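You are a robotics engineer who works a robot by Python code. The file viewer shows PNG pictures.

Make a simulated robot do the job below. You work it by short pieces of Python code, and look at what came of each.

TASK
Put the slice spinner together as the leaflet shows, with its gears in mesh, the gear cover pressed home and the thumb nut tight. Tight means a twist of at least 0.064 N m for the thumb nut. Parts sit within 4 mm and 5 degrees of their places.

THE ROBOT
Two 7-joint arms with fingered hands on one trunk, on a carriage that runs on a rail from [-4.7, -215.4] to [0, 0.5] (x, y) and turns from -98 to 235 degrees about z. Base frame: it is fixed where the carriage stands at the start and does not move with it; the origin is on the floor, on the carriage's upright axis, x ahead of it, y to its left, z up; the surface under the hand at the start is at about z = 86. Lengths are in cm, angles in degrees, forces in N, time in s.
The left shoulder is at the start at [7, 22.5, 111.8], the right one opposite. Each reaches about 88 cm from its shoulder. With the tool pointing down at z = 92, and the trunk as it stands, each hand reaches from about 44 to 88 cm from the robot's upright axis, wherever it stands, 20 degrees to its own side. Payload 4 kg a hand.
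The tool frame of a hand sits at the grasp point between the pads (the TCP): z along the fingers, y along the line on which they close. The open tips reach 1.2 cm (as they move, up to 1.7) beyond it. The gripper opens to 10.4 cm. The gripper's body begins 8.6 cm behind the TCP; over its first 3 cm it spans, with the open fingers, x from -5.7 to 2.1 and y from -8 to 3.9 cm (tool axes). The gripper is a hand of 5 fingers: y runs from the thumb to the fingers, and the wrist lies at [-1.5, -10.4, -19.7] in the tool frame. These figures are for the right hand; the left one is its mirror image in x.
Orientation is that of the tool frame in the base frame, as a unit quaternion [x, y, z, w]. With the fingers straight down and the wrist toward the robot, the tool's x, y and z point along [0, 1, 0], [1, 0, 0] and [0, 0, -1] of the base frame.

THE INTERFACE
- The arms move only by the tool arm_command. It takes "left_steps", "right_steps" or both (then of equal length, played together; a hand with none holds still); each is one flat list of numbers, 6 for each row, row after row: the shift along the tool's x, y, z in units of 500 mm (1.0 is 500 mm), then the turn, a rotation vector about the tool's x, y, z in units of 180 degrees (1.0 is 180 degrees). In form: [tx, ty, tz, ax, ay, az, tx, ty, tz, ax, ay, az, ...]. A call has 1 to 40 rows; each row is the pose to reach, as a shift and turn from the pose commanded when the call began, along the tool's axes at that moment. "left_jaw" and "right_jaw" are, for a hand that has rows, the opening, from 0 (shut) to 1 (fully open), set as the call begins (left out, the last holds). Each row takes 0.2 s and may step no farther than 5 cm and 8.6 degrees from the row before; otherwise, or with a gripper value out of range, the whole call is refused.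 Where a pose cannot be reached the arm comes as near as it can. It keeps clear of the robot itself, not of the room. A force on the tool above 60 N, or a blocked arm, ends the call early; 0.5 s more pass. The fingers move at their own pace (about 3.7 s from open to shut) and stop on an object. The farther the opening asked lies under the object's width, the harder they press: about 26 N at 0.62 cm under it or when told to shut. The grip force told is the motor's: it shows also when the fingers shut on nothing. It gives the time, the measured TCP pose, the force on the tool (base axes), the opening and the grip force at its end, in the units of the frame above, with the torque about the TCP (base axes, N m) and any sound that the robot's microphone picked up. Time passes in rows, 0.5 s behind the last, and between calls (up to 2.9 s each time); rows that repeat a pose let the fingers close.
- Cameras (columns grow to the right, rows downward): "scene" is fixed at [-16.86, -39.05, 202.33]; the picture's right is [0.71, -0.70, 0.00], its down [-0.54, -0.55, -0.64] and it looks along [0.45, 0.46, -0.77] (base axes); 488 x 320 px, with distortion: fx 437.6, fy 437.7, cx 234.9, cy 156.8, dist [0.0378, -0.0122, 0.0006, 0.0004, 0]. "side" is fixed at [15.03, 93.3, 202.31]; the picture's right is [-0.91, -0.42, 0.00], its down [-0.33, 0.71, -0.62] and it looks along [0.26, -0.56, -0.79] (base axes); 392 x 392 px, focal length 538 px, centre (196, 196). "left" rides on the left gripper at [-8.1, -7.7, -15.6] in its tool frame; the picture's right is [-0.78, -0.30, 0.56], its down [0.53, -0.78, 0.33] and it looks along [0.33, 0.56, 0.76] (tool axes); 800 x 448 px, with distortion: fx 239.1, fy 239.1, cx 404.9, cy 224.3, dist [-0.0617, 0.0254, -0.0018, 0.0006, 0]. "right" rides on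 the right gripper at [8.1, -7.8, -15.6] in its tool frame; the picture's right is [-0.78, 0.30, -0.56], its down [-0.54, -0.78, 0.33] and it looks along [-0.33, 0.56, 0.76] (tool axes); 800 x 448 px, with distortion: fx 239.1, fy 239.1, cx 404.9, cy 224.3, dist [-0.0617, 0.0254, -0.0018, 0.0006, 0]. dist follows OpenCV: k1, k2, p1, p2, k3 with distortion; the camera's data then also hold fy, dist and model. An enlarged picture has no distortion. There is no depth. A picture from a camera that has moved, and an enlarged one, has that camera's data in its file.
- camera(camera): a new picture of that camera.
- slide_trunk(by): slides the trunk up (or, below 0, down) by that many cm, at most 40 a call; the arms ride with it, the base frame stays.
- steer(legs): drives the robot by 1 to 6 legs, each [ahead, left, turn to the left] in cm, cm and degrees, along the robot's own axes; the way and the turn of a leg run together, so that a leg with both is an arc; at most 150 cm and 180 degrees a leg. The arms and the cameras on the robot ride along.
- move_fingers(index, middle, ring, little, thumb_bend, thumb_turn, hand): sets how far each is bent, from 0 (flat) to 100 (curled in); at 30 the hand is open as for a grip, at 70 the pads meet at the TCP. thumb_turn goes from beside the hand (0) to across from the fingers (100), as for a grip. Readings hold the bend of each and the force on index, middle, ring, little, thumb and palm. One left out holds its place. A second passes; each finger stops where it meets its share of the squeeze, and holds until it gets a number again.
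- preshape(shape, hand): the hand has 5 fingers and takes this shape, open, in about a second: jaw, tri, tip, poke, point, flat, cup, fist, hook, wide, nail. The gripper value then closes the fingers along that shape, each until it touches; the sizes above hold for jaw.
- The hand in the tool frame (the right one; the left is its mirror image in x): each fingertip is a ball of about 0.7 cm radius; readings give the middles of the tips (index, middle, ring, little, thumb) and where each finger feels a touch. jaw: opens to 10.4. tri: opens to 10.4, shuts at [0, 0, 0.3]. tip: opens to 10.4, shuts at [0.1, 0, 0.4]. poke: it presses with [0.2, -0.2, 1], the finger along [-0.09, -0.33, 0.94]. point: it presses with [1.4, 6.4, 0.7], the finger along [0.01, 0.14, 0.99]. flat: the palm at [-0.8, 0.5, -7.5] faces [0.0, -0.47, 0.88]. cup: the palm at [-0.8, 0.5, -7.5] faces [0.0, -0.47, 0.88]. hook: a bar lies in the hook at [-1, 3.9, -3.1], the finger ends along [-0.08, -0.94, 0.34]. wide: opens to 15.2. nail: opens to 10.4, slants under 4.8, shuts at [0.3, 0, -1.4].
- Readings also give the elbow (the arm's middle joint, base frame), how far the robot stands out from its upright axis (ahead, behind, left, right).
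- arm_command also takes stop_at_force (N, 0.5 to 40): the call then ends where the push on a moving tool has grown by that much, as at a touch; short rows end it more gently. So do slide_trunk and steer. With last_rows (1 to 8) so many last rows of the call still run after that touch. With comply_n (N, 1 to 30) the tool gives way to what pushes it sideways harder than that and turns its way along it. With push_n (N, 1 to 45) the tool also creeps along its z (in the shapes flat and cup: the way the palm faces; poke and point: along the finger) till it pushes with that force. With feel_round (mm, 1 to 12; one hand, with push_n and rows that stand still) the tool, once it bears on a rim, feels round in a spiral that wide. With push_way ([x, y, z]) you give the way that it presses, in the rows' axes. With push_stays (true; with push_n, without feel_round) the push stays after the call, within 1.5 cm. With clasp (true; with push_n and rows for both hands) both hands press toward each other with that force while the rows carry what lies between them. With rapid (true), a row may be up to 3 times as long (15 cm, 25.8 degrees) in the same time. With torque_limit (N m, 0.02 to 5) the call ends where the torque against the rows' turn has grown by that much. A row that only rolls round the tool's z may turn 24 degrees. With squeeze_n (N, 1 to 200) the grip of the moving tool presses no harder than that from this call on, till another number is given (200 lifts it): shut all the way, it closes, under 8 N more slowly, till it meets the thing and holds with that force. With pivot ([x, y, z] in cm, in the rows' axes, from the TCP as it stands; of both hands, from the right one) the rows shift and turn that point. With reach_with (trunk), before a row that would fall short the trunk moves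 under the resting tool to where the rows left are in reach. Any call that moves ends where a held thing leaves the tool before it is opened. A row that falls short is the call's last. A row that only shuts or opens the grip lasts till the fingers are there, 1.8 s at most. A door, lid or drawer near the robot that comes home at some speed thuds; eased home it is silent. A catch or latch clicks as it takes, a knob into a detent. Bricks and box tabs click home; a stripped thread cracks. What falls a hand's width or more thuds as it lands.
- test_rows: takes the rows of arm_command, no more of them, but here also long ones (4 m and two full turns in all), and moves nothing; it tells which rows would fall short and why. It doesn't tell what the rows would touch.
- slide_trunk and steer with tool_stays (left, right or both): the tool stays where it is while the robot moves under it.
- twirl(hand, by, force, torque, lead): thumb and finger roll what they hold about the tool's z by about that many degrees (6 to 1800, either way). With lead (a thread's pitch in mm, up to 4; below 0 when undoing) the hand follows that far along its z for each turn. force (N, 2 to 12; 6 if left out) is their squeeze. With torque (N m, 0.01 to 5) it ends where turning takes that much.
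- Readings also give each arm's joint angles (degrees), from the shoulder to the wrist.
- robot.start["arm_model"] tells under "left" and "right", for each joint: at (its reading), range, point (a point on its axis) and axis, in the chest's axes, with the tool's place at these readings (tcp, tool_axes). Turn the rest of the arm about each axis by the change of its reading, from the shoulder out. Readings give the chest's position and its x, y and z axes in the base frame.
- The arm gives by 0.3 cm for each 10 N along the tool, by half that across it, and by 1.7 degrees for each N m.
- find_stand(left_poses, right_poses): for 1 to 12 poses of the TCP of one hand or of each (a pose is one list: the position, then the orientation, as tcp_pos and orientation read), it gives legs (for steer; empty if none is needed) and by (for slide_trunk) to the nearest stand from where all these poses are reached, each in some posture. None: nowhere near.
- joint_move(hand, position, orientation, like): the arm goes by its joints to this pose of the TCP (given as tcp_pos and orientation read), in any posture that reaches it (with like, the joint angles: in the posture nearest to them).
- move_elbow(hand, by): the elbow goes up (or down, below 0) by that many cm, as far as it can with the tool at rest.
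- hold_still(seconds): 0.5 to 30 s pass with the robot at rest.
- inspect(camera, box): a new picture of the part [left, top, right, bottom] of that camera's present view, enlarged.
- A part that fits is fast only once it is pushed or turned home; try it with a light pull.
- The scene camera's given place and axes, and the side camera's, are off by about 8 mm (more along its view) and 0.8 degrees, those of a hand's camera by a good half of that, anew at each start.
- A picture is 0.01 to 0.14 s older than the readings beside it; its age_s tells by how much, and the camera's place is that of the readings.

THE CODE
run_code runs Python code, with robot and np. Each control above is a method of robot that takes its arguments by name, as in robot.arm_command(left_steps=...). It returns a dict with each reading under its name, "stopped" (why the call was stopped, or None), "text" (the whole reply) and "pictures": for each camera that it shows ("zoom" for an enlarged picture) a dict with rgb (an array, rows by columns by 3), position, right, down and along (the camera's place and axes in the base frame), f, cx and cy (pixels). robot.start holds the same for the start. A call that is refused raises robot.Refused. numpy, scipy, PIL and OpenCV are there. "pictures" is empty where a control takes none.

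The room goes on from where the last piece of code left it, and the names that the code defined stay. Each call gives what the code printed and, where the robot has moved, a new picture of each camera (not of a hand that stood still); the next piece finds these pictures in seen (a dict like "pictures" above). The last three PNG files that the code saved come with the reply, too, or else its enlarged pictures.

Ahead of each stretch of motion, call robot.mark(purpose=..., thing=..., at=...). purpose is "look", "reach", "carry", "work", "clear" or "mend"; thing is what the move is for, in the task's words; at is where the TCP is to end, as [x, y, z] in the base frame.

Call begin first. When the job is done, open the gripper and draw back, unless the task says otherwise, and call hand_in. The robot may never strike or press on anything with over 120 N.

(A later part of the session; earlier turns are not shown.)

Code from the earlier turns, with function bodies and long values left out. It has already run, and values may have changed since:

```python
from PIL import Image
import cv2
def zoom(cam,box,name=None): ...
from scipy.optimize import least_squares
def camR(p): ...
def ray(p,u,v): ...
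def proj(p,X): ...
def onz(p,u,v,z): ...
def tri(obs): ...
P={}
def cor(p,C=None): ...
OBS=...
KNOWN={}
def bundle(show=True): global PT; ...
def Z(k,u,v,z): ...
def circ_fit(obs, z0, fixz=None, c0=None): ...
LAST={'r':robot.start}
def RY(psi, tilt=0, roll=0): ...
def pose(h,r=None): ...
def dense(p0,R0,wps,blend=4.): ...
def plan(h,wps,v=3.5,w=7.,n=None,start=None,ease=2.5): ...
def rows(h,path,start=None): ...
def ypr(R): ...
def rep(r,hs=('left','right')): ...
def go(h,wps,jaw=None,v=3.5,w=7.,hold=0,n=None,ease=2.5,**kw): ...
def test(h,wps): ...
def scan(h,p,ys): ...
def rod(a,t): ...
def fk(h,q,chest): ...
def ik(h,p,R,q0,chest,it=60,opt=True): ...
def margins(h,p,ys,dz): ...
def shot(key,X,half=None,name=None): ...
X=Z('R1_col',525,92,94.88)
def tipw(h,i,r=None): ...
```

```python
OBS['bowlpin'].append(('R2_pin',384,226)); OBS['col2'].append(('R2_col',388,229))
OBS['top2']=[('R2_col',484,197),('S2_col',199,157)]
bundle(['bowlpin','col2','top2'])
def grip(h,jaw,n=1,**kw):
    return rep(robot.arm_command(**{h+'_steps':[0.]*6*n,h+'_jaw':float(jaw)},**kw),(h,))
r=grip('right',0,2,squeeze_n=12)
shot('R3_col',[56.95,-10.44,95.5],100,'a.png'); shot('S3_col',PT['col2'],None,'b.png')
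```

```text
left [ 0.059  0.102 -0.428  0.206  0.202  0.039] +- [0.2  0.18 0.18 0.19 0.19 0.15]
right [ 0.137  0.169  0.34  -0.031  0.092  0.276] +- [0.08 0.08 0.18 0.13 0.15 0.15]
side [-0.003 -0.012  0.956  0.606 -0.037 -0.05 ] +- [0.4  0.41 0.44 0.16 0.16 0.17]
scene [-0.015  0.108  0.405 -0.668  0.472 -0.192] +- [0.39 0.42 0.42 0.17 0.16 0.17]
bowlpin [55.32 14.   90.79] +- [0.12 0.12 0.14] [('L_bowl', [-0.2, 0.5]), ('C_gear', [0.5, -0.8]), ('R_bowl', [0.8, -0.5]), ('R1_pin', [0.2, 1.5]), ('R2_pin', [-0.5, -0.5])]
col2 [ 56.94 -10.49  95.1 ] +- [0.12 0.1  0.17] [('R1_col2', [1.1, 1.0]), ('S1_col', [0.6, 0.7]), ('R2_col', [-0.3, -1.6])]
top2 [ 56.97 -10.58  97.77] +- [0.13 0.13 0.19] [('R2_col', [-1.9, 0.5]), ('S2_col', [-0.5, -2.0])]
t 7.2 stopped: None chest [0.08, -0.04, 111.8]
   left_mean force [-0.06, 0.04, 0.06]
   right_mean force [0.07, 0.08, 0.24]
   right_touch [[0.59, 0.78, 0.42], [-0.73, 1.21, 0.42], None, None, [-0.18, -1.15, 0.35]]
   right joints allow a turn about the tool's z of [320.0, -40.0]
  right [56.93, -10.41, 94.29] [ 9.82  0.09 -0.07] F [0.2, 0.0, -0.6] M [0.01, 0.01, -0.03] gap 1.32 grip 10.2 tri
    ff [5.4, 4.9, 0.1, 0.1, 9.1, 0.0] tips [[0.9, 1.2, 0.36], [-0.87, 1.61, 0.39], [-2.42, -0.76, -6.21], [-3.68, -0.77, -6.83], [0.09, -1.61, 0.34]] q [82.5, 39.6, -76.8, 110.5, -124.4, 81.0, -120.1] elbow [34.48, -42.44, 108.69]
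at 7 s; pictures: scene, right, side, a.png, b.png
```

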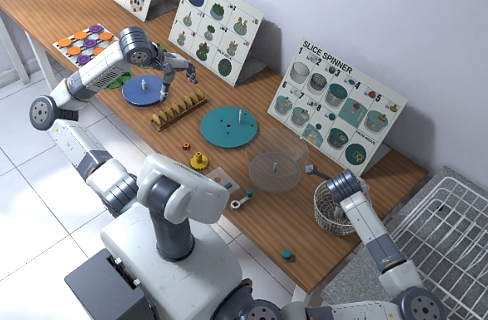

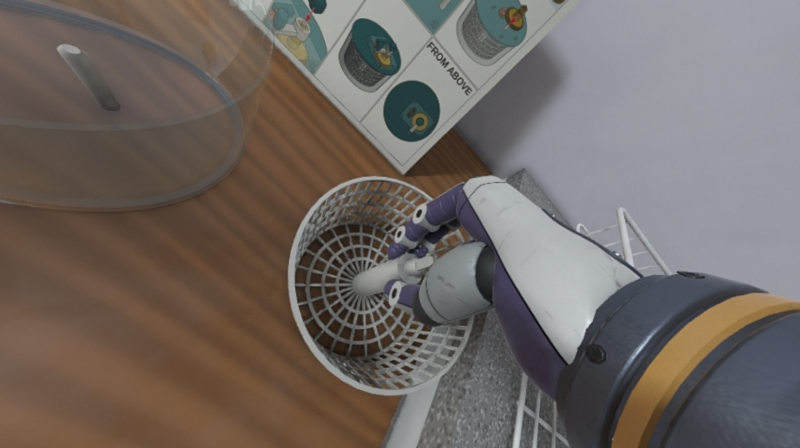

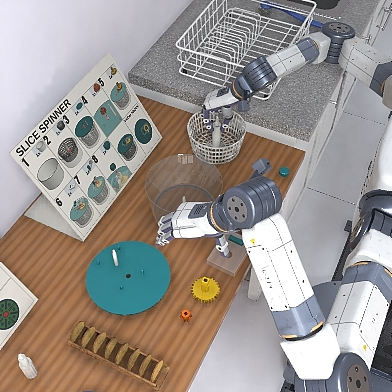

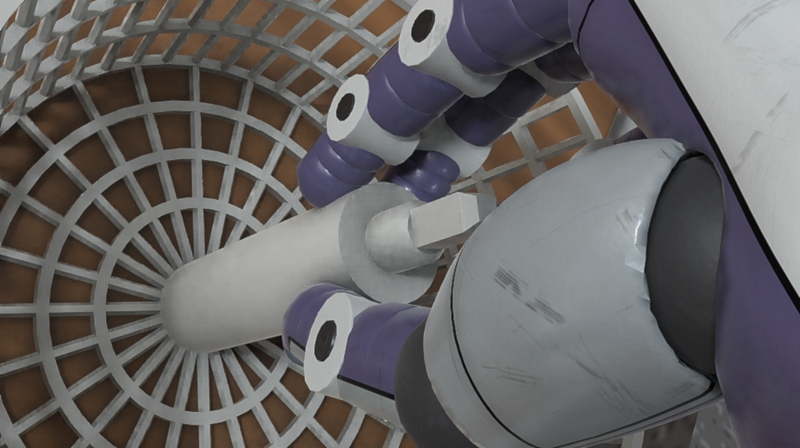

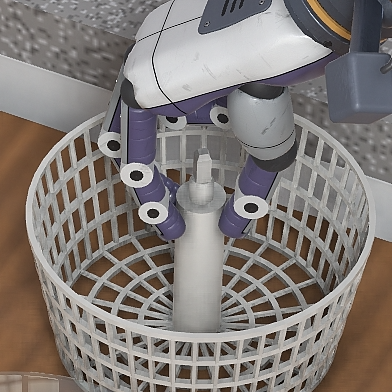

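```python
p,R=pose('right'); X,e=tri([(cor(P['R3_col']),390,243),(cor(P['S3_col']),200,198)]); off=R.inv().apply(X-p); print(X,e,off)
tg=PT['bowlpin']-RY(15).apply([off[0],off[1],0])
robot.mark(purpose='carry',thing='basket',at=[float(tg[0]),float(tg[1]),96.])
r=go('right',[([56.9,-10.4,107.5],RY(10),4),([tg[0],tg[1],107.5],RY(15),2.),([tg[0],tg[1],100.3],RY(15))],v=2.8,ease=3.5)
shot('R4_col',[tg[0],tg[1],97],130,'a.png'); shot('L4_col',[tg[0],tg[1],97],110,'b.png'); shot('S4_col',[tg[0],tg[1],97],45,'c.png')
for k in('R4_col','L4_col','S4_col'): print(k,proj(cor(P[k]),[PT['bowlpin']+[0,0,d] for d in(0,1.5,10.3,12.9)]).round(0).tolist())
```

```text
[ 56.906 -10.825  94.811] [0.003 0.003] [-0.406 -0.095 -0.52 ]
t 11.4 stopped: None chest [-0.03, 0.02, 111.75]
   right_touch [[0.6, 0.81, 0.32], [-0.81, 1.05, 0.3], None, None, [-0.21, -1.16, 0.28]]
   right joints allow a turn about the tool's z of [60.0, -50.0]
  right [55.24, 14.41, 100.36] [15.27 -0.02  0.16] F [0.2, -0.1, -0.4] M [-0.01, 0.01, 0.0] gap 1.33 grip 11.6 tri
    ff [7.6, 5.7, 0.1, 0.0, 10.7, 0.0] tips [[0.9, 1.2, 0.36], [-1.01, 1.51, 0.34], [-2.55, -0.44, -6.59], [-3.74, -0.56, -7.11], [0.09, -1.61, 0.34]] q [93.0, 1.0, -79.3, 85.6, -122.2, 86.8, -112.6] elbow [40.86, -21.18, 114.06]
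R4_col [[329.0, 256.0], [346.0, 250.0], [491.0, 201.0], [557.0, 178.0]]
L4_col [[407.0, 314.0], [408.0, 293.0], [418.0, 137.0], [421.0, 77.0]]
S4_col [[200.0, 259.0], [200.0, 243.0], [197.0, 146.0], [196.0, 116.0]]
at 11 s; pictures: scene, right, side, a.png, b.png, c.png
```

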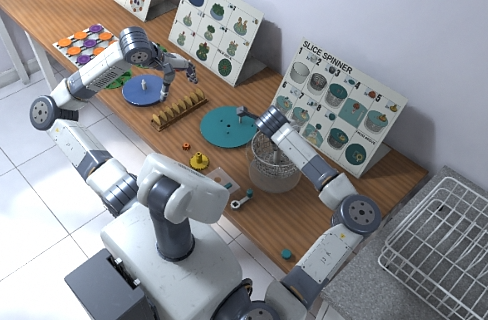

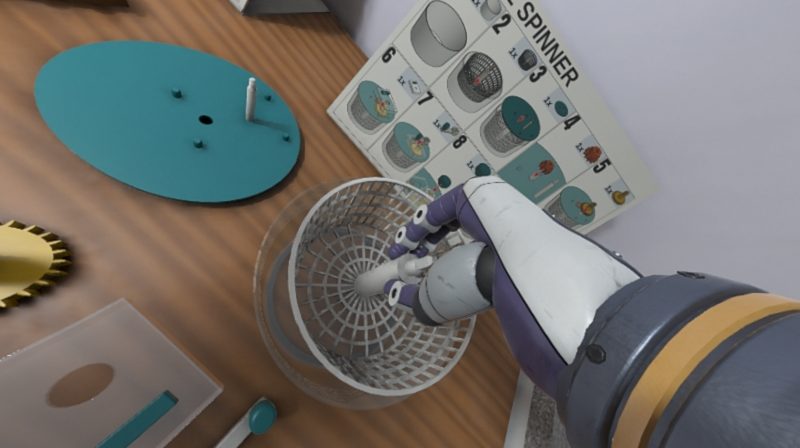

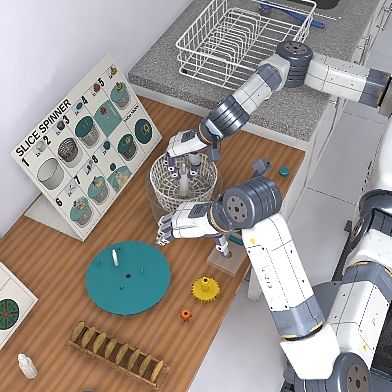

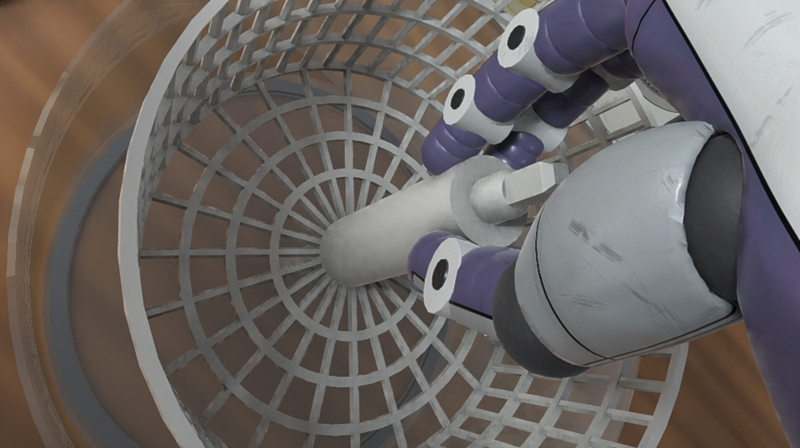

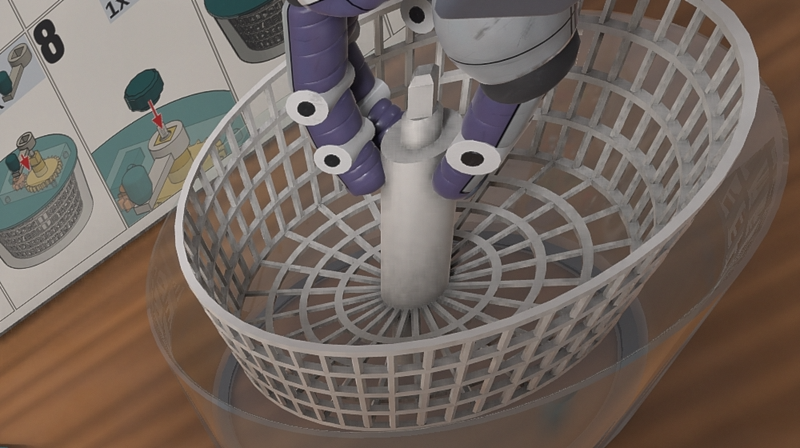

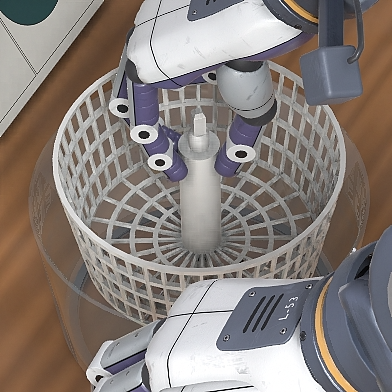

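```python
def circle(c,r,n=120,R=None):
    t=np.linspace(0,2*np.pi,n+1); v=np.stack([r*np.cos(t),r*np.sin(t),0*t],1)
    return np.array(c)+(v if R is None else R.apply(v))
def overlay(key,curves,name,scale=1,dots=True):
    p=cor(P[key]); im=np.ascontiguousarray(p['rgb']).copy()
    if scale!=1: im=cv2.resize(im,None,fx=scale,fy=scale,interpolation=cv2.INTER_CUBIC)
    cols=[(255,0,0),(0,255,0),(255,0,255),(0,128,255),(255,255,0)]
    for i,c in enumerate(curves):
        uv=proj(p,c)*scale
        if dots or len(uv)==1:
            for u,v in uv:
                if abs(u)<1e4 and abs(v)<1e4: cv2.circle(im,(int(u*8),int(v*8)),8,cols[i%5],-1,cv2.LINE_AA,3)
        else: cv2.polylines(im,[np.int32(uv*8)],False,cols[i%5],1,cv2.LINE_AA,3)
    Image.fromarray(im).save(name)
def T(*obs): return tri([(cor(P[k]),u,v) for k,u,v in obs])
print('foot',T(('R4_col',349,251),('L4_col',413,283),('S4_col',203,238)))
print('coltop',T(('R4_col',490,201),('L4_col',421,137),('S4_col',199,145)))
print('top',T(('R4_col',562,176),('L4_col',426,70),('S4_col',199,115)))
rim=circ_fit([('L_bowl',177,255),('L_bowl',450,72),('L_bowl',594,160),('L_bowl',320,350),('R_bowl',370,29),('R_bowl',180,67),('R_bowl',616,200),('R_bowl',582,310),('C_leaf',47,275),('C_leaf',187,275),('C_leaf',115,218)],96)[0];print(rim)
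overlay('L4_col',[circle([rim[0],rim[1],rim[3]],rim[2])],'a.png')
shot('R4_lid',PT['lidhole']+[3,-1,2],None,'b.png');shot('R4_cov',PT['coverhole']+[1,-2,0],130,'c.png')
for n in['lidhole','posttop','pegA','pegB','pegC','pegD']: print(n,proj(cor(P['R4_lid']),PT[n]))
for n in['coverhole','covc1','covc2']: print(n,proj(cor(P['R4_cov']),PT[n]))
```

```text
foot (array([55.07 , 14.068, 93.08 ]), array([0.035, 0.086, 0.053]))
coltop (array([ 55.188,  14.032, 101.217]), array([0.047, 0.06 , 0.05 ]))
top (array([ 55.097,  14.114, 104.074]), array([0.048, 0.077, 0.079]))
[55.325 13.953  9.874 96.664]
lidhole [[212.531 299.526]]
posttop [[493.567  67.285]]
pegA [[582.514 153.167]]
pegB [[698.801 393.704]]
pegC [[ 33.119 124.512]]
pegD [[162.967 423.246]]
coverhole [[239.463 253.146]]
covc1 [[330.138   7.09 ]]
covc2 [[627.505 282.135]]
at 11 s; pictures: a.png, b.png, c.png
```

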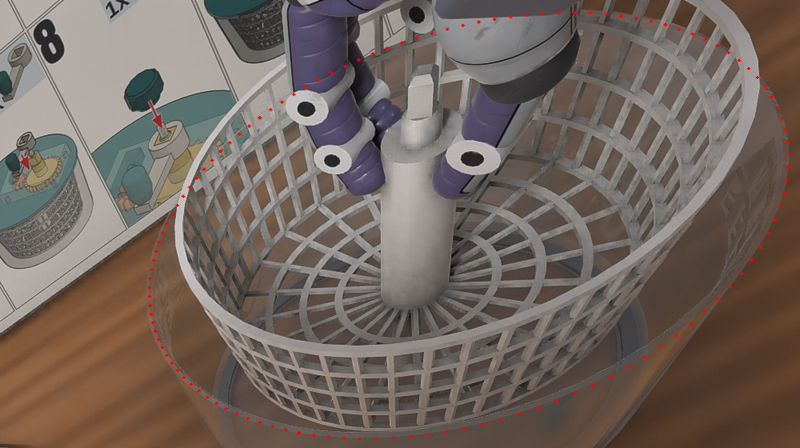

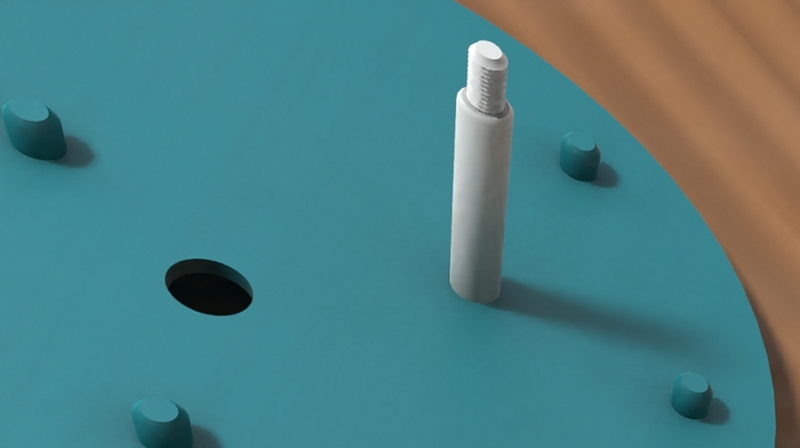

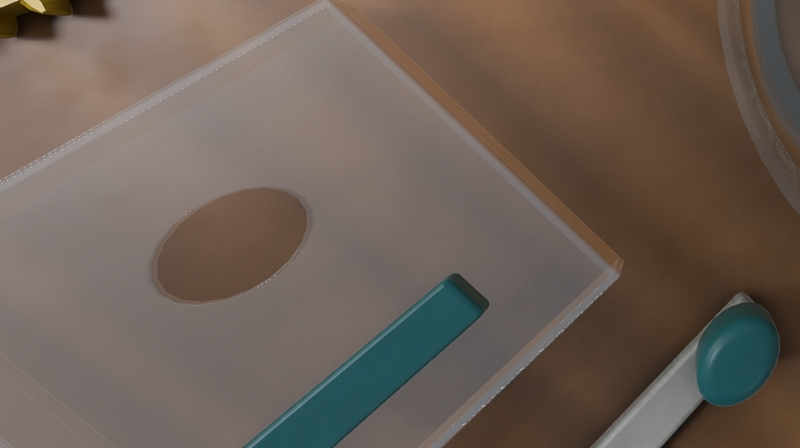

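```python
for n,uv in dict(lidhole=(209,287),posttop=(489,50),pegA=(581,139),pegB=(695,382),pegC=(30,110),pegD=(159,410)).items(): OBS[n].append(('R4_lid',)+uv)
OBS['coverhole'].append(('R4_cov',232,246));OBS['covc2'].append(('R4_cov',621,273))
OBS['b4foot']=[('R4_col',349,251),('L4_col',413,283),('S4_col',203,238)]
OBS['b4col']=[('R4_col',490,201),('L4_col',421,137),('S4_col',199,145)]
OBS['b4top']=[('R4_col',562,176),('L4_col',426,70),('S4_col',199,115)]
for n in('t1i','t1m'): KNOWN[n]=(KNOWN[n][0],[.12]*3)
bundle()
```

```text
left [-0.135  0.225 -0.713  0.234 -0.104  0.298] +- [0.14 0.15 0.15 0.16 0.15 0.1 ]
right [ 0.199  0.187  0.127  0.063 -0.294  0.458] +- [0.09 0.09 0.16 0.12 0.11 0.11]
side [-0.01  -0.278  0.548  0.459 -0.037  0.03 ] +- [0.39 0.37 0.34 0.15 0.16 0.12]
scene [ 0.095  0.168  0.06  -0.51   0.29   0.045] +- [0.38 0.39 0.33 0.15 0.15 0.13]
lidhole [58.31 39.39 87.34] +- [0.15 0.12 0.18] [('L_lid', [0.2, -0.1]), ('S_lid', [0.1, 0.2]), ('C_lid', [0.0, -0.0]), ('R4_lid', [0.0, -0.1])]
posttop [62.53 37.64 93.54] +- [0.15 0.12 0.17] [('L_lid', [-0.9, -0.7]), ('S_lid', [0.1, -0.0]), ('C_lid', [-0.6, 0.0]), ('R4_lid', [-0.1, 0.5])]
pegA [66.69 39.42 88.13] +- [0.16 0.12 0.17] [('L_lid', [0.2, -0.2]), ('S_lid', [0.3, -0.1]), ('C_lid', [-0.4, 0.3]), ('R_lid', [0.0, -2.5]), ('R4_lid', [-0.2, 1.4])]
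pegB [64.26 33.44 88.17] +- [0.15 0.11 0.17] [('L_lid', [-0.4, 0.8]), ('S_lid', [0.6, 0.4]), ('C_lid', [0.2, -0.2]), ('R_lid', [-0.4, -0.7]), ('R4_lid', [1.1, 0.9])]
pegC [58.02 42.91 88.17] +- [0.15 0.13 0.18] [('L_lid', [-0.7, -0.1]), ('S_lid', [0.2, 0.0]), ('C_lid', [0.6, 0.1]), ('R4_lid', [-0.2, 0.2])]
pegD [55.61 37.01 88.15] +- [0.14 0.12 0.18] [('L_lid', [0.3, 0.4]), ('S_lid', [0.0, 0.2]), ('C_lid', [0.7, -0.5]), ('R4_lid', [-0.1, -0.0])]
biggear [39.88 34.58 91.27] +- [0.13 0.11 0.2 ] [('L_gear', [0.3, 0.3]), ('S_gear', [-0.7, -0.2]), ('C_gear', [-0.2, -0.1])]
smallgear [41.16 42.76 87.94] +- [0.14 0.12 0.21] [('L_gear', [-0.0, 0.2]), ('S_gear', [-0.2, -0.2]), ('C_gear', [-0.0, 0.2])]
shafttop [50.47 -8.4  97.75] +- [0.11 0.11 0.19] [('R_bask', [0.5, 0.2]), ('S_bask', [-0.8, 0.4]), ('C_bask', [-0.5, 0.1])]
bowlpin [55.21 14.29 90.92] +- [0.13 0.1  0.14] [('L_bowl', [-0.0, 0.3]), ('C_gear', [1.1, 0.3]), ('R_bowl', [2.1, -1.3]), ('R1_pin', [-0.5, 0.5]), ('R2_pin', [-0.6, -0.2])]
crankhub [36.26 13.75 87.8 ] +- [0.12 0.11 0.2 ] [('L_cov', [-0.0, -0.1]), ('C_gear', [-0.1, 0.0])]
coverhole [38.48 24.13 88.36] +- [0.12 0.09 0.19] [('L_cov', [0.4, -0.1]), ('C_gear', [-0.2, 0.1]), ('R4_cov', [-0.1, -0.3])]
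covc1 [42.64 27.66 88.24] +- [0.13 0.11 0.2 ] [('L_cov', [0.4, -0.1]), ('C_gear', [-0.6, 0.0]), ('S_gear', [-0.7, -0.1])]
covc2 [41.79 17.02 88.2 ] +- [0.12 0.1  0.2 ] [('L_cov', [-1.6, 0.2]), ('C_gear', [-0.5, -0.1]), ('R4_cov', [0.9, 1.6])]
covc4 [34.84 28.48 89.02] +- [0.12 0.12 0.29] [('L_cov', [-0.3, -0.4]), ('S_gear', [0.7, 0.2])]
nut [34.8  -8.35 88.09] +- [0.13 0.14 0.22] [('C_bask', [0.7, -0.5]), ('S_bask', [0.7, 0.6])]
leafBL [74.05 34.96 86.65] +- [0.19 0.14 0.21] [('R_leaf', [0.2, -0.2]), ('S_leaf', [0.6, 0.3]), ('L_leaf', [-0.6, -0.3]), ('C_leaf', [-0.2, 0.6])]
leafBR [72.8  -6.84 86.33] +- [0.17 0.12 0.19] [('R_leaf', [-1.5, -0.5]), ('S_leaf', [-1.5, -0.2]), ('L_leaf', [0.2, -0.6]), ('R1_lf', [-0.2, 0.4])]
leafTR [ 87.51  -7.39 112.29] +- [0.25 0.18 0.2 ] [('R_leaf', [-0.1, -0.7]), ('S_leaf', [0.4, -0.0]), ('C_leaf', [0.2, 0.7])]
leafTL [ 89.31  34.13 112.21] +- [0.25 0.15 0.19] [('S_leaf', [-0.1, -0.9]), ('L_leaf', [0.4, 0.5]), ('C_leaf', [-0.4, -0.7])]
col2 [ 56.87 -10.41  95.1 ] +- [0.14 0.12 0.18] [('R1_col2', [2.8, 1.5]), ('S1_col', [0.7, 0.6]), ('R2_col', [-1.7, -2.4])]
t1i [ 53.6   -7.03 100.52] +- [0.09 0.09 0.1 ] [('R1_col2', [1.5, 0.5]), ('S1_col', [-0.3, 0.9])]
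t1m [ 53.99  -8.7  100.53] +- [0.1  0.09 0.11] [('R1_col2', [0.6, 0.0])]
top2 [ 56.93 -10.56  97.76] +- [0.15 0.14 0.2 ] [('R2_col', [-2.3, 0.7]), ('S2_col', [-0.6, -2.8])]
b4foot [54.96 14.25 93.15] +- [0.14 0.12 0.24] [('R4_col', [0.7, -1.5]), ('L4_col', [0.7, 1.0]), ('S4_col', [0.7, -0.2])]
b4col [ 55.2   14.09 101.12] +- [0.16 0.13 0.22] [('R4_col', [-0.3, -0.4]), ('L4_col', [0.5, -1.1]), ('S4_col', [-0.2, 1.7])]
b4top [ 55.12  14.13 104.04] +- [0.16 0.13 0.21] [('R4_col', [-0.9, 0.0]), ('L4_col', [0.0, 0.2]), ('S4_col', [-0.2, -1.6])]
at 11 s; pictures: none, as the robot has not moved
```

```python
p,R=pose('right'); q=p+[0.22,0.03,0]
r=go('right',[(q-[0,0,.6],R,.2),([q[0],q[1],95.2],R)],v=0.5,ease=1,stop_at_force=3)
shot('R5_col',[tg[0],tg[1],95],130,'a.png'); shot('L5_col',[tg[0],tg[1],95],110,'b.png')
```

```text
t 12.8 stopped: stopped in row 4 (right hand): the force on the tool changed by as much as was asked; the commanded pose now lies on the row's line, as far along as the tool got chest [-0.06, 0.03, 111.75]
   right_touch [[0.41, 0.71, 0.42], [-0.72, 1.1, 0.3], None, None, [-0.19, -1.27, 0.33]]
   right joints allow a turn about the tool's z of [60.0, -50.0]
   stopped in row 4 (right hand) the force on the tool changed by as much as was asked; the commanded pose now lies on the row's line, as far along as the tool got
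  right [55.5, 14.3, 99.29] [15.27 -0.02  0.16] F [0.5, -0.4, 0.0] M [-0.05, 0.02, -0.01] gap 1.32 grip 11.9 tri
    ff [7.2, 6.6, 0.0, 0.0, 11.9, 0.1] tips [[0.78, 1.15, 0.43], [-0.96, 1.44, 0.3], [-2.55, -0.44, -6.59], [-3.74, -0.56, -7.11], [0.09, -1.61, 0.34]] q [92.1, 1.1, -80.2, 85.5, -122.9, 85.7, -112.4] elbow [41.04, -21.4, 113.32]
at 13 s; pictures: scene, right, side, a.png, b.png
```

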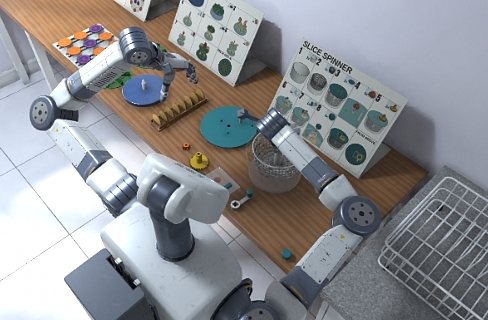

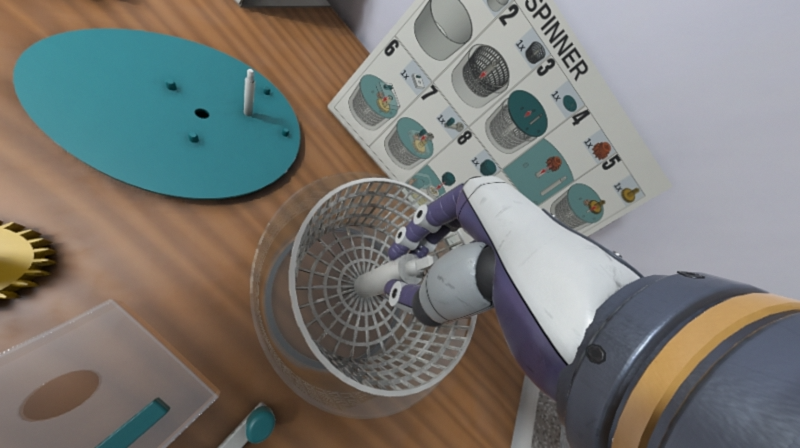

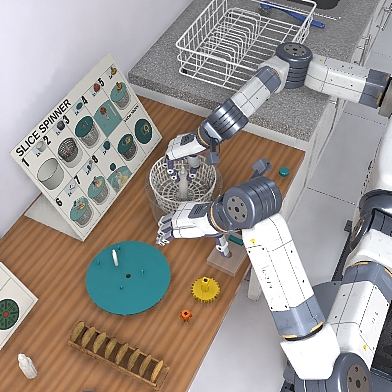

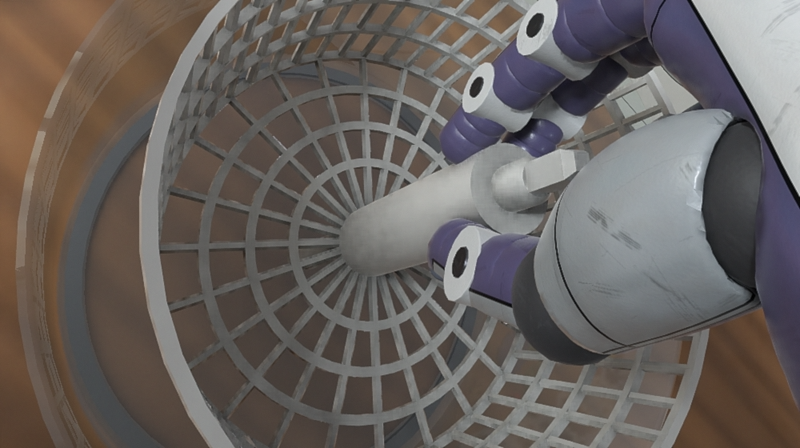

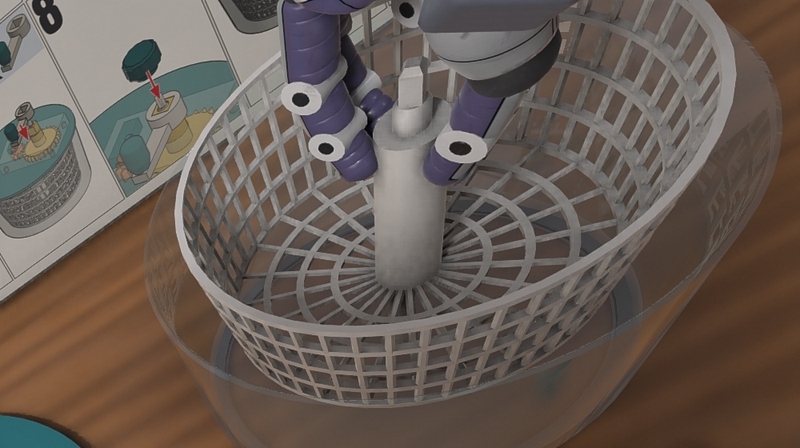

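```python
for k,f,t in[('R1_col2',(297,270),(506,171)),('R2_col',(198,293),(388,229)),('R_bask',(363,286),(434,353))]:
    A=Z(k,*t,95.1)
    s=least_squares(lambda z:(Z(k,*f,z[0])-A)[:2],[86.5]); print(k,A,s.x,s.fun)
for z in(91.2,91.5,91.8): print(z,Z('R5_col',368,239,z),Z('L5_col',408,268,z))
print(T(('R5_col',511,189),('L5_col',412,125)))
shot('R5_f',[55.2,14.2,91.4],None,'a.png');shot('S5_f',[55.2,14.2,94],None,'b.png');shot('C5_f',[55.2,14.2,92],None,'c.png');shot('L5_f',[55.2,14.2,91.4],None)
for k,n in(('R5_f','a.png'),('S5_f','b.png'),('C5_f','c.png')):
    overlay(k,[circle(PT['bowlpin']+[0,0,.45],1.2,30),circle(PT['bowlpin']+[0,0,.45],2.7,40),circle(PT['bowlpin']+[0,0,.45],4.2,60)],n,2 if k[0]!='R' else 1.5)
```

```text
R1_col2 [ 56.85 -10.34  95.1 ] [86.193] [-0.027 -0.047]
R2_col [ 56.851 -10.46   95.1  ] [86.305] [0.06  0.085]
R_bask [50.468 -8.462 95.1  ] [86.695] [-0.046  0.017]
91.2 [55.55  13.965 91.2  ] [55.533 13.848 91.2  ]
91.5 [55.43 14.04 91.5 ] [55.354 13.986 91.5  ]
91.8 [55.309 14.114 91.8  ] [55.174 14.125 91.8  ]
(array([55.842, 13.784, 99.536]), array([0.022, 0.022]))
at 13 s; pictures: a.png, b.png, c.png
```

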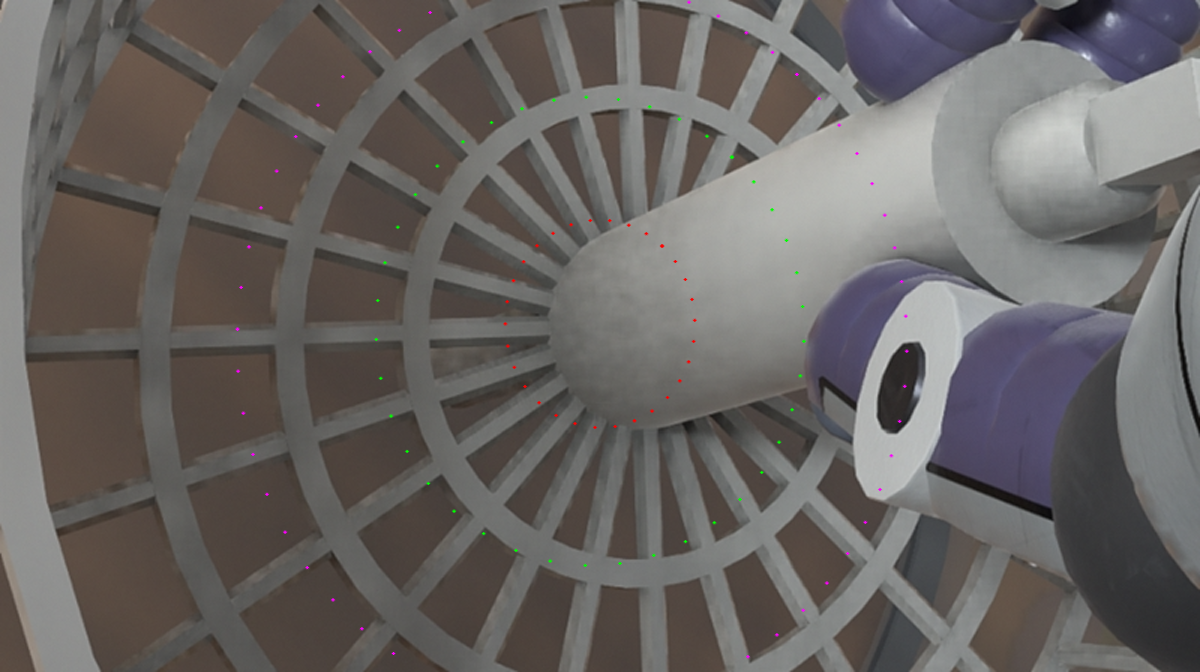

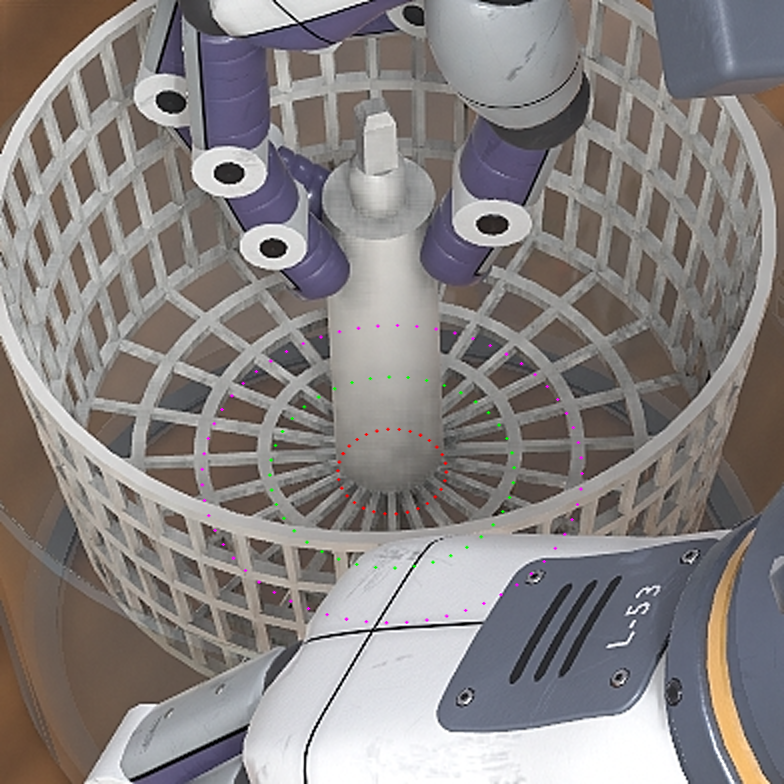

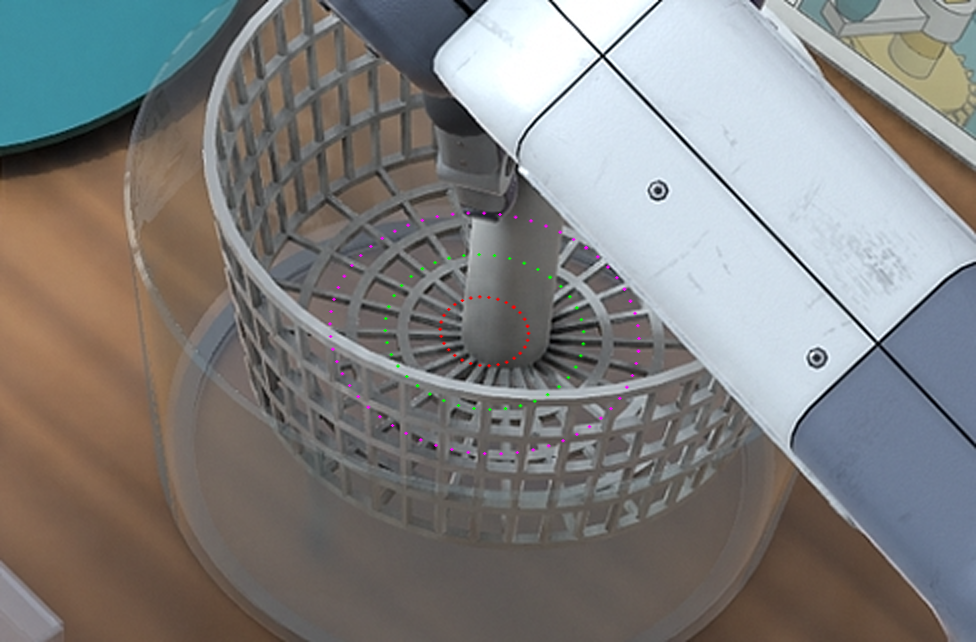

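```python
X,e=T(('R5_f',430,221.5),('S5_f',193,229),('C5_f',253,166),('L5_col',408,268));print(X,e,PT['bowlpin']-X)
d=(PT['bowlpin']-X)*[1,1,0]
p,R=pose('right'); q=p+d
r=go('right',[(q+[0,0,.2],R,.1),([q[0],q[1],95.2],R)],v=0.4,ease=1,stop_at_force=3.5)
shot('C6_f',[55.2,14.2,92],None,'a.png'); shot('L6_col',[tg[0],tg[1],95],110,'b.png')
```

```text
[55.551 13.85  91.258] [0.088 0.069 0.107 0.047] [-0.343  0.443 -0.335]
t 16.2 stopped: stopped in row 13 (right hand): the force on the tool changed by as much as was asked; the commanded pose now lies on the row's line, as far along as the tool got chest [-0.07, 0.02, 111.75]
   right_touch [[0.45, 0.76, 0.42], [-0.77, 1.15, 0.43], None, None, [-0.33, -1.23, 0.25]]
   right joints allow a turn about the tool's z of [60.0, -50.0]
   stopped in row 13 (right hand) the force on the tool changed by as much as was asked; the commanded pose now lies on the row's line, as far along as the tool got
  right [55.08, 14.96, 95.43] [15.27 -0.02  0.16] F [1.0, -0.3, 0.3] M [-0.02, -0.01, 0.01] gap 1.25 grip 12.1 tri
    ff [6.1, 6.9, 0.1, 0.1, 11.4, 0.1] tips [[0.78, 1.15, 0.43], [-0.96, 1.44, 0.3], [-2.55, -0.44, -6.59], [-3.74, -0.56, -7.11], [-0.13, -1.69, 0.35]] q [89.2, 0.8, -83.4, 86.4, -125.9, 83.4, -109.7] elbow [40.89, -21.3, 111.77]
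at 16 s; pictures: scene, right, side, a.png, b.png
```

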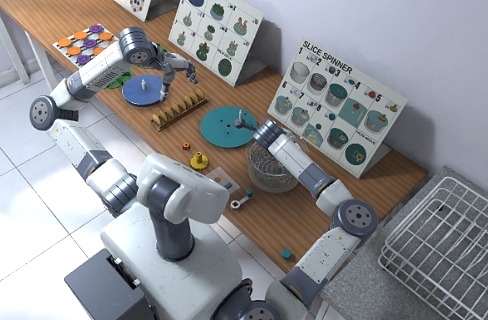

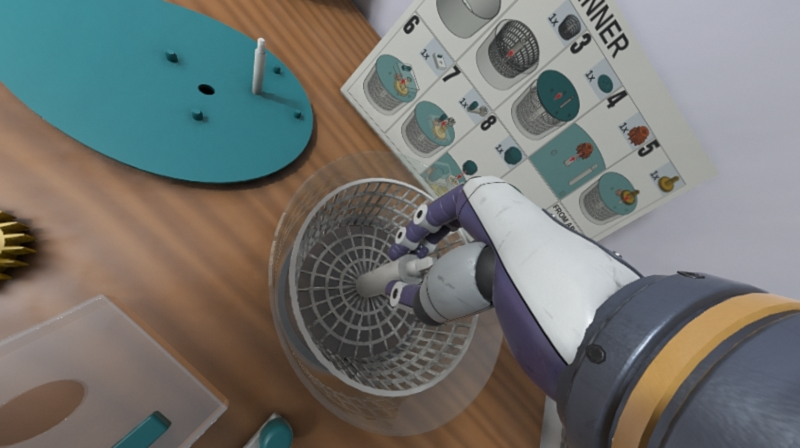

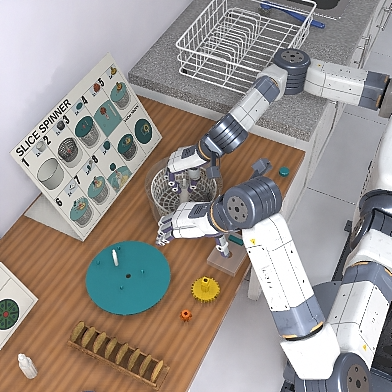

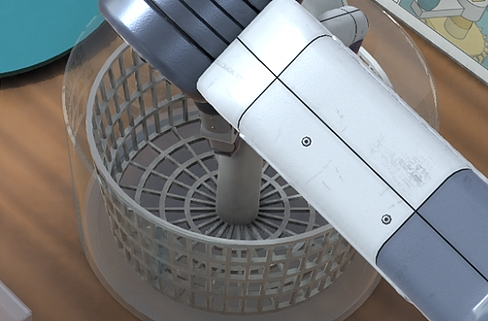

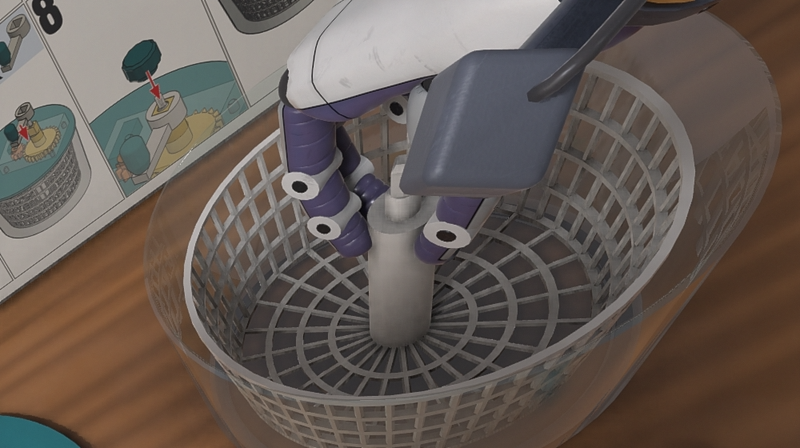

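```python
C=np.array([55.21,14.29,0.])
def U(a): return np.array([np.cos(np.radians(a)),np.sin(np.radians(a)),0.])
def V(z): return np.array([0,0,z],float)
def t1(h,w): return test(h,w).split('\n')[0][:170]
for th in(-30,-40,-50,-60):
    print(th,'lid',t1('left',[([65,36.7,97],RY(-22,9)),([65,36.7,88],RY(-22,9)),([65,36.7,103],RY(-22,9)),(C+7.2*U(th)+V(103),RY(th,9)),(C+7.2*U(th)+V(98),RY(th,9))]))
    print(th,'cover',t1('right',[([45,10,106],RY(50)),([38.2,19.7,97],RY(85.6)),([38.2,19.7,89.5],RY(85.6)),([38.2,19.7,104],RY(85.6)),([46,17,108],RY(25)),(C+V(108),RY(th)),(C+V(100.5),RY(th))]))
    print(th,'crank',t1('right',[([45,10,106],RY(50)),([36.3,13.7,97],RY(83.7)),([36.3,13.7,87.5],RY(83.7)),([36.3,13.7,104],RY(83.7)),([46,13,108],RY(25)),(C+4.56*U(th)+V(107),RY(th)),(C+4.56*U(th)+V(102),RY(th))]))
for y in(5,15,25,35):
    print(y,'small',t1('left',[([41,42.8,87.5],RY(y)),([41,42.8,104],RY(y)),(C+V(106),RY(y)),(C+V(98.3),RY(y))]))
print(margins('right',C+V(104),[-70,-60,-50,-40,-30,-20,0],0),'|',margins('right',C+V(104),[-70,-60,-50,-40,-30,-20,0],8))
for dz in(-15,-8,0,8): print(dz,margins('left',C+V(100),[0,10,20,30,40,50],dz))
```

```text
-30 lid left hand would fall short: row 5 (row 5: joint 1, 2 at its end (1 is at the shoulder); short by 2.1 cm and 0.0 degrees; another posture of the arm reaches the last pose;
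-30 cover every row is in reach
-30 crank every row is in reach
-40 lid left hand would fall short: row 5 (row 5: joint 1, 2 at its end (1 is at the shoulder); short by 5.2 cm and 0.0 degrees; another posture of the arm reaches the last pose;
-40 cover every row is in reach
-40 crank every row is in reach
-50 lid left hand would fall short: row 4, 5 (row 4: joint 1, 2 at its end (1 is at the shoulder); short by 0.8 cm and 1.0 degrees; another posture of the arm reaches the last po
-50 cover right hand would fall short: row 6 (row 6: the arm would meet the robot's body; short by 0.4 cm and 3.0 degrees; another posture of the arm reaches the last pose; with re
-50 crank every row is in reach
-60 lid left hand would fall short: row 4, 5 (row 4: joint 1, 2 at its end (1 is at the shoulder); short by 1.3 cm and 2.0 degrees; another posture of the arm reaches the last po
-60 cover right hand would fall short: row 6, 7 (row 6: the arm would meet the robot's body; short by 1.6 cm and 15.0 degrees; no clear posture reaches the last pose from here; it 
-60 crank every row is in reach
5 small left hand would fall short: row 4 (row 4: the arm would meet the other arm; short by 6.0 cm and 0.0 degrees; the last pose is in reach with the trunk moved by 15.0 cm; wi
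15 small left hand would fall short: row 3, 4 (row 3: the arm would meet the other arm; short by 1.8 cm and 0.0 degrees; the last pose is in reach with the trunk moved by 15.0 cm;
25 small left hand would fall short: row 3, 4 (row 3: the arm would meet the other arm; short by 2.7 cm and 0.0 degrees; the last pose is in reach with the trunk moved by 15.0 cm;
35 small left hand would fall short: row 3, 4 (row 3: the arm would meet the other arm; short by 3.1 cm and 0.0 degrees; the last pose is in reach with the trunk moved by 15.0 cm;
  -8   -3    1    5    9   12   20 |   -6   -2    2    5    9   13   20
-15    5    2   -1   -4   -7  -10
-8    6    3    1   -2   -5   -8
0    5    3    0   -3   -5   -8
8    3    1   -2   -5   -7  -10
at 16 s; pictures: scene, side
```

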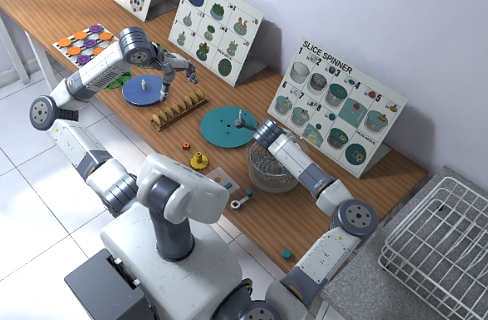

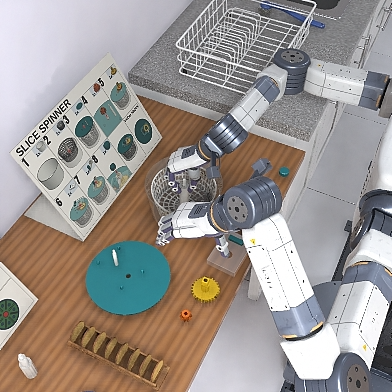

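```python
def go(h,wps,jaw=None,v=3.5,w=7.,hold=0,n=None,ease=2.5,pre=0,**kw):
    path=plan(h,wps,v,w,n,ease=ease); path=[pose(h)]*pre+path+[path[-1]]*hold
    a={h+'_steps':rows(h,path)}
    if jaw is not None: a[h+'_jaw']=float(jaw)
    return rep(robot.arm_command(**a,**kw),(h,))
robot.mark(purpose='clear',thing='basket',at=[57,-8,104])
p,R=pose('right')
r=go('right',[([p[0],p[1],104],R,3),([57,-8,104],RY(52))],jaw=0.42,pre=1)
shot('R7_s',C+V(97.5),None,'a.png');shot('L7_s',C+V(97.5),None,'b.png');shot('C7_s',C+V(96),None);shot('S7_s',C+V(96),None)
def side(keys,name,scale=1):
    ims=[P[k]['rgb'] for k in keys];H=max(i.shape[0] for i in ims)
    a=np.hstack([np.pad(i,((0,H-i.shape[0]),(0,0),(0,0))) for i in ims])
    if scale!=1:a=cv2.resize(a,None,fx=scale,fy=scale,interpolation=cv2.INTER_CUBIC)
    Image.fromarray(a).save(name)
side(['C7_s','S7_s'],'c.png')
```

```text
t 19.9 stopped: None chest [-0.07, 0.02, 111.74]
   right joints allow a turn about the tool's z of [190.0, 0.0]
  right [57.03, -8.15, 103.99] [52.08  0.18  0.18] F [0.8, 0.0, 0.8] M [-0.02, 0.03, -0.03] gap 4.37 grip 0.0 tri
    ff [0.0, 0.0, 0.0, 0.1, 0.1, 0.0] tips [[0.8, 2.9, 0.45], [-0.85, 2.9, 0.37], [-2.4, -0.68, -5.56], [-3.69, -0.79, -6.21], [-0.01, -3.02, 0.37]] q [93.2, 39.0, -74.2, 97.1, -89.6, 70.6, -172.7] elbow [34.64, -42.11, 113.92]
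at 20 s; pictures: scene, right, side, a.png, b.png, c.png
```

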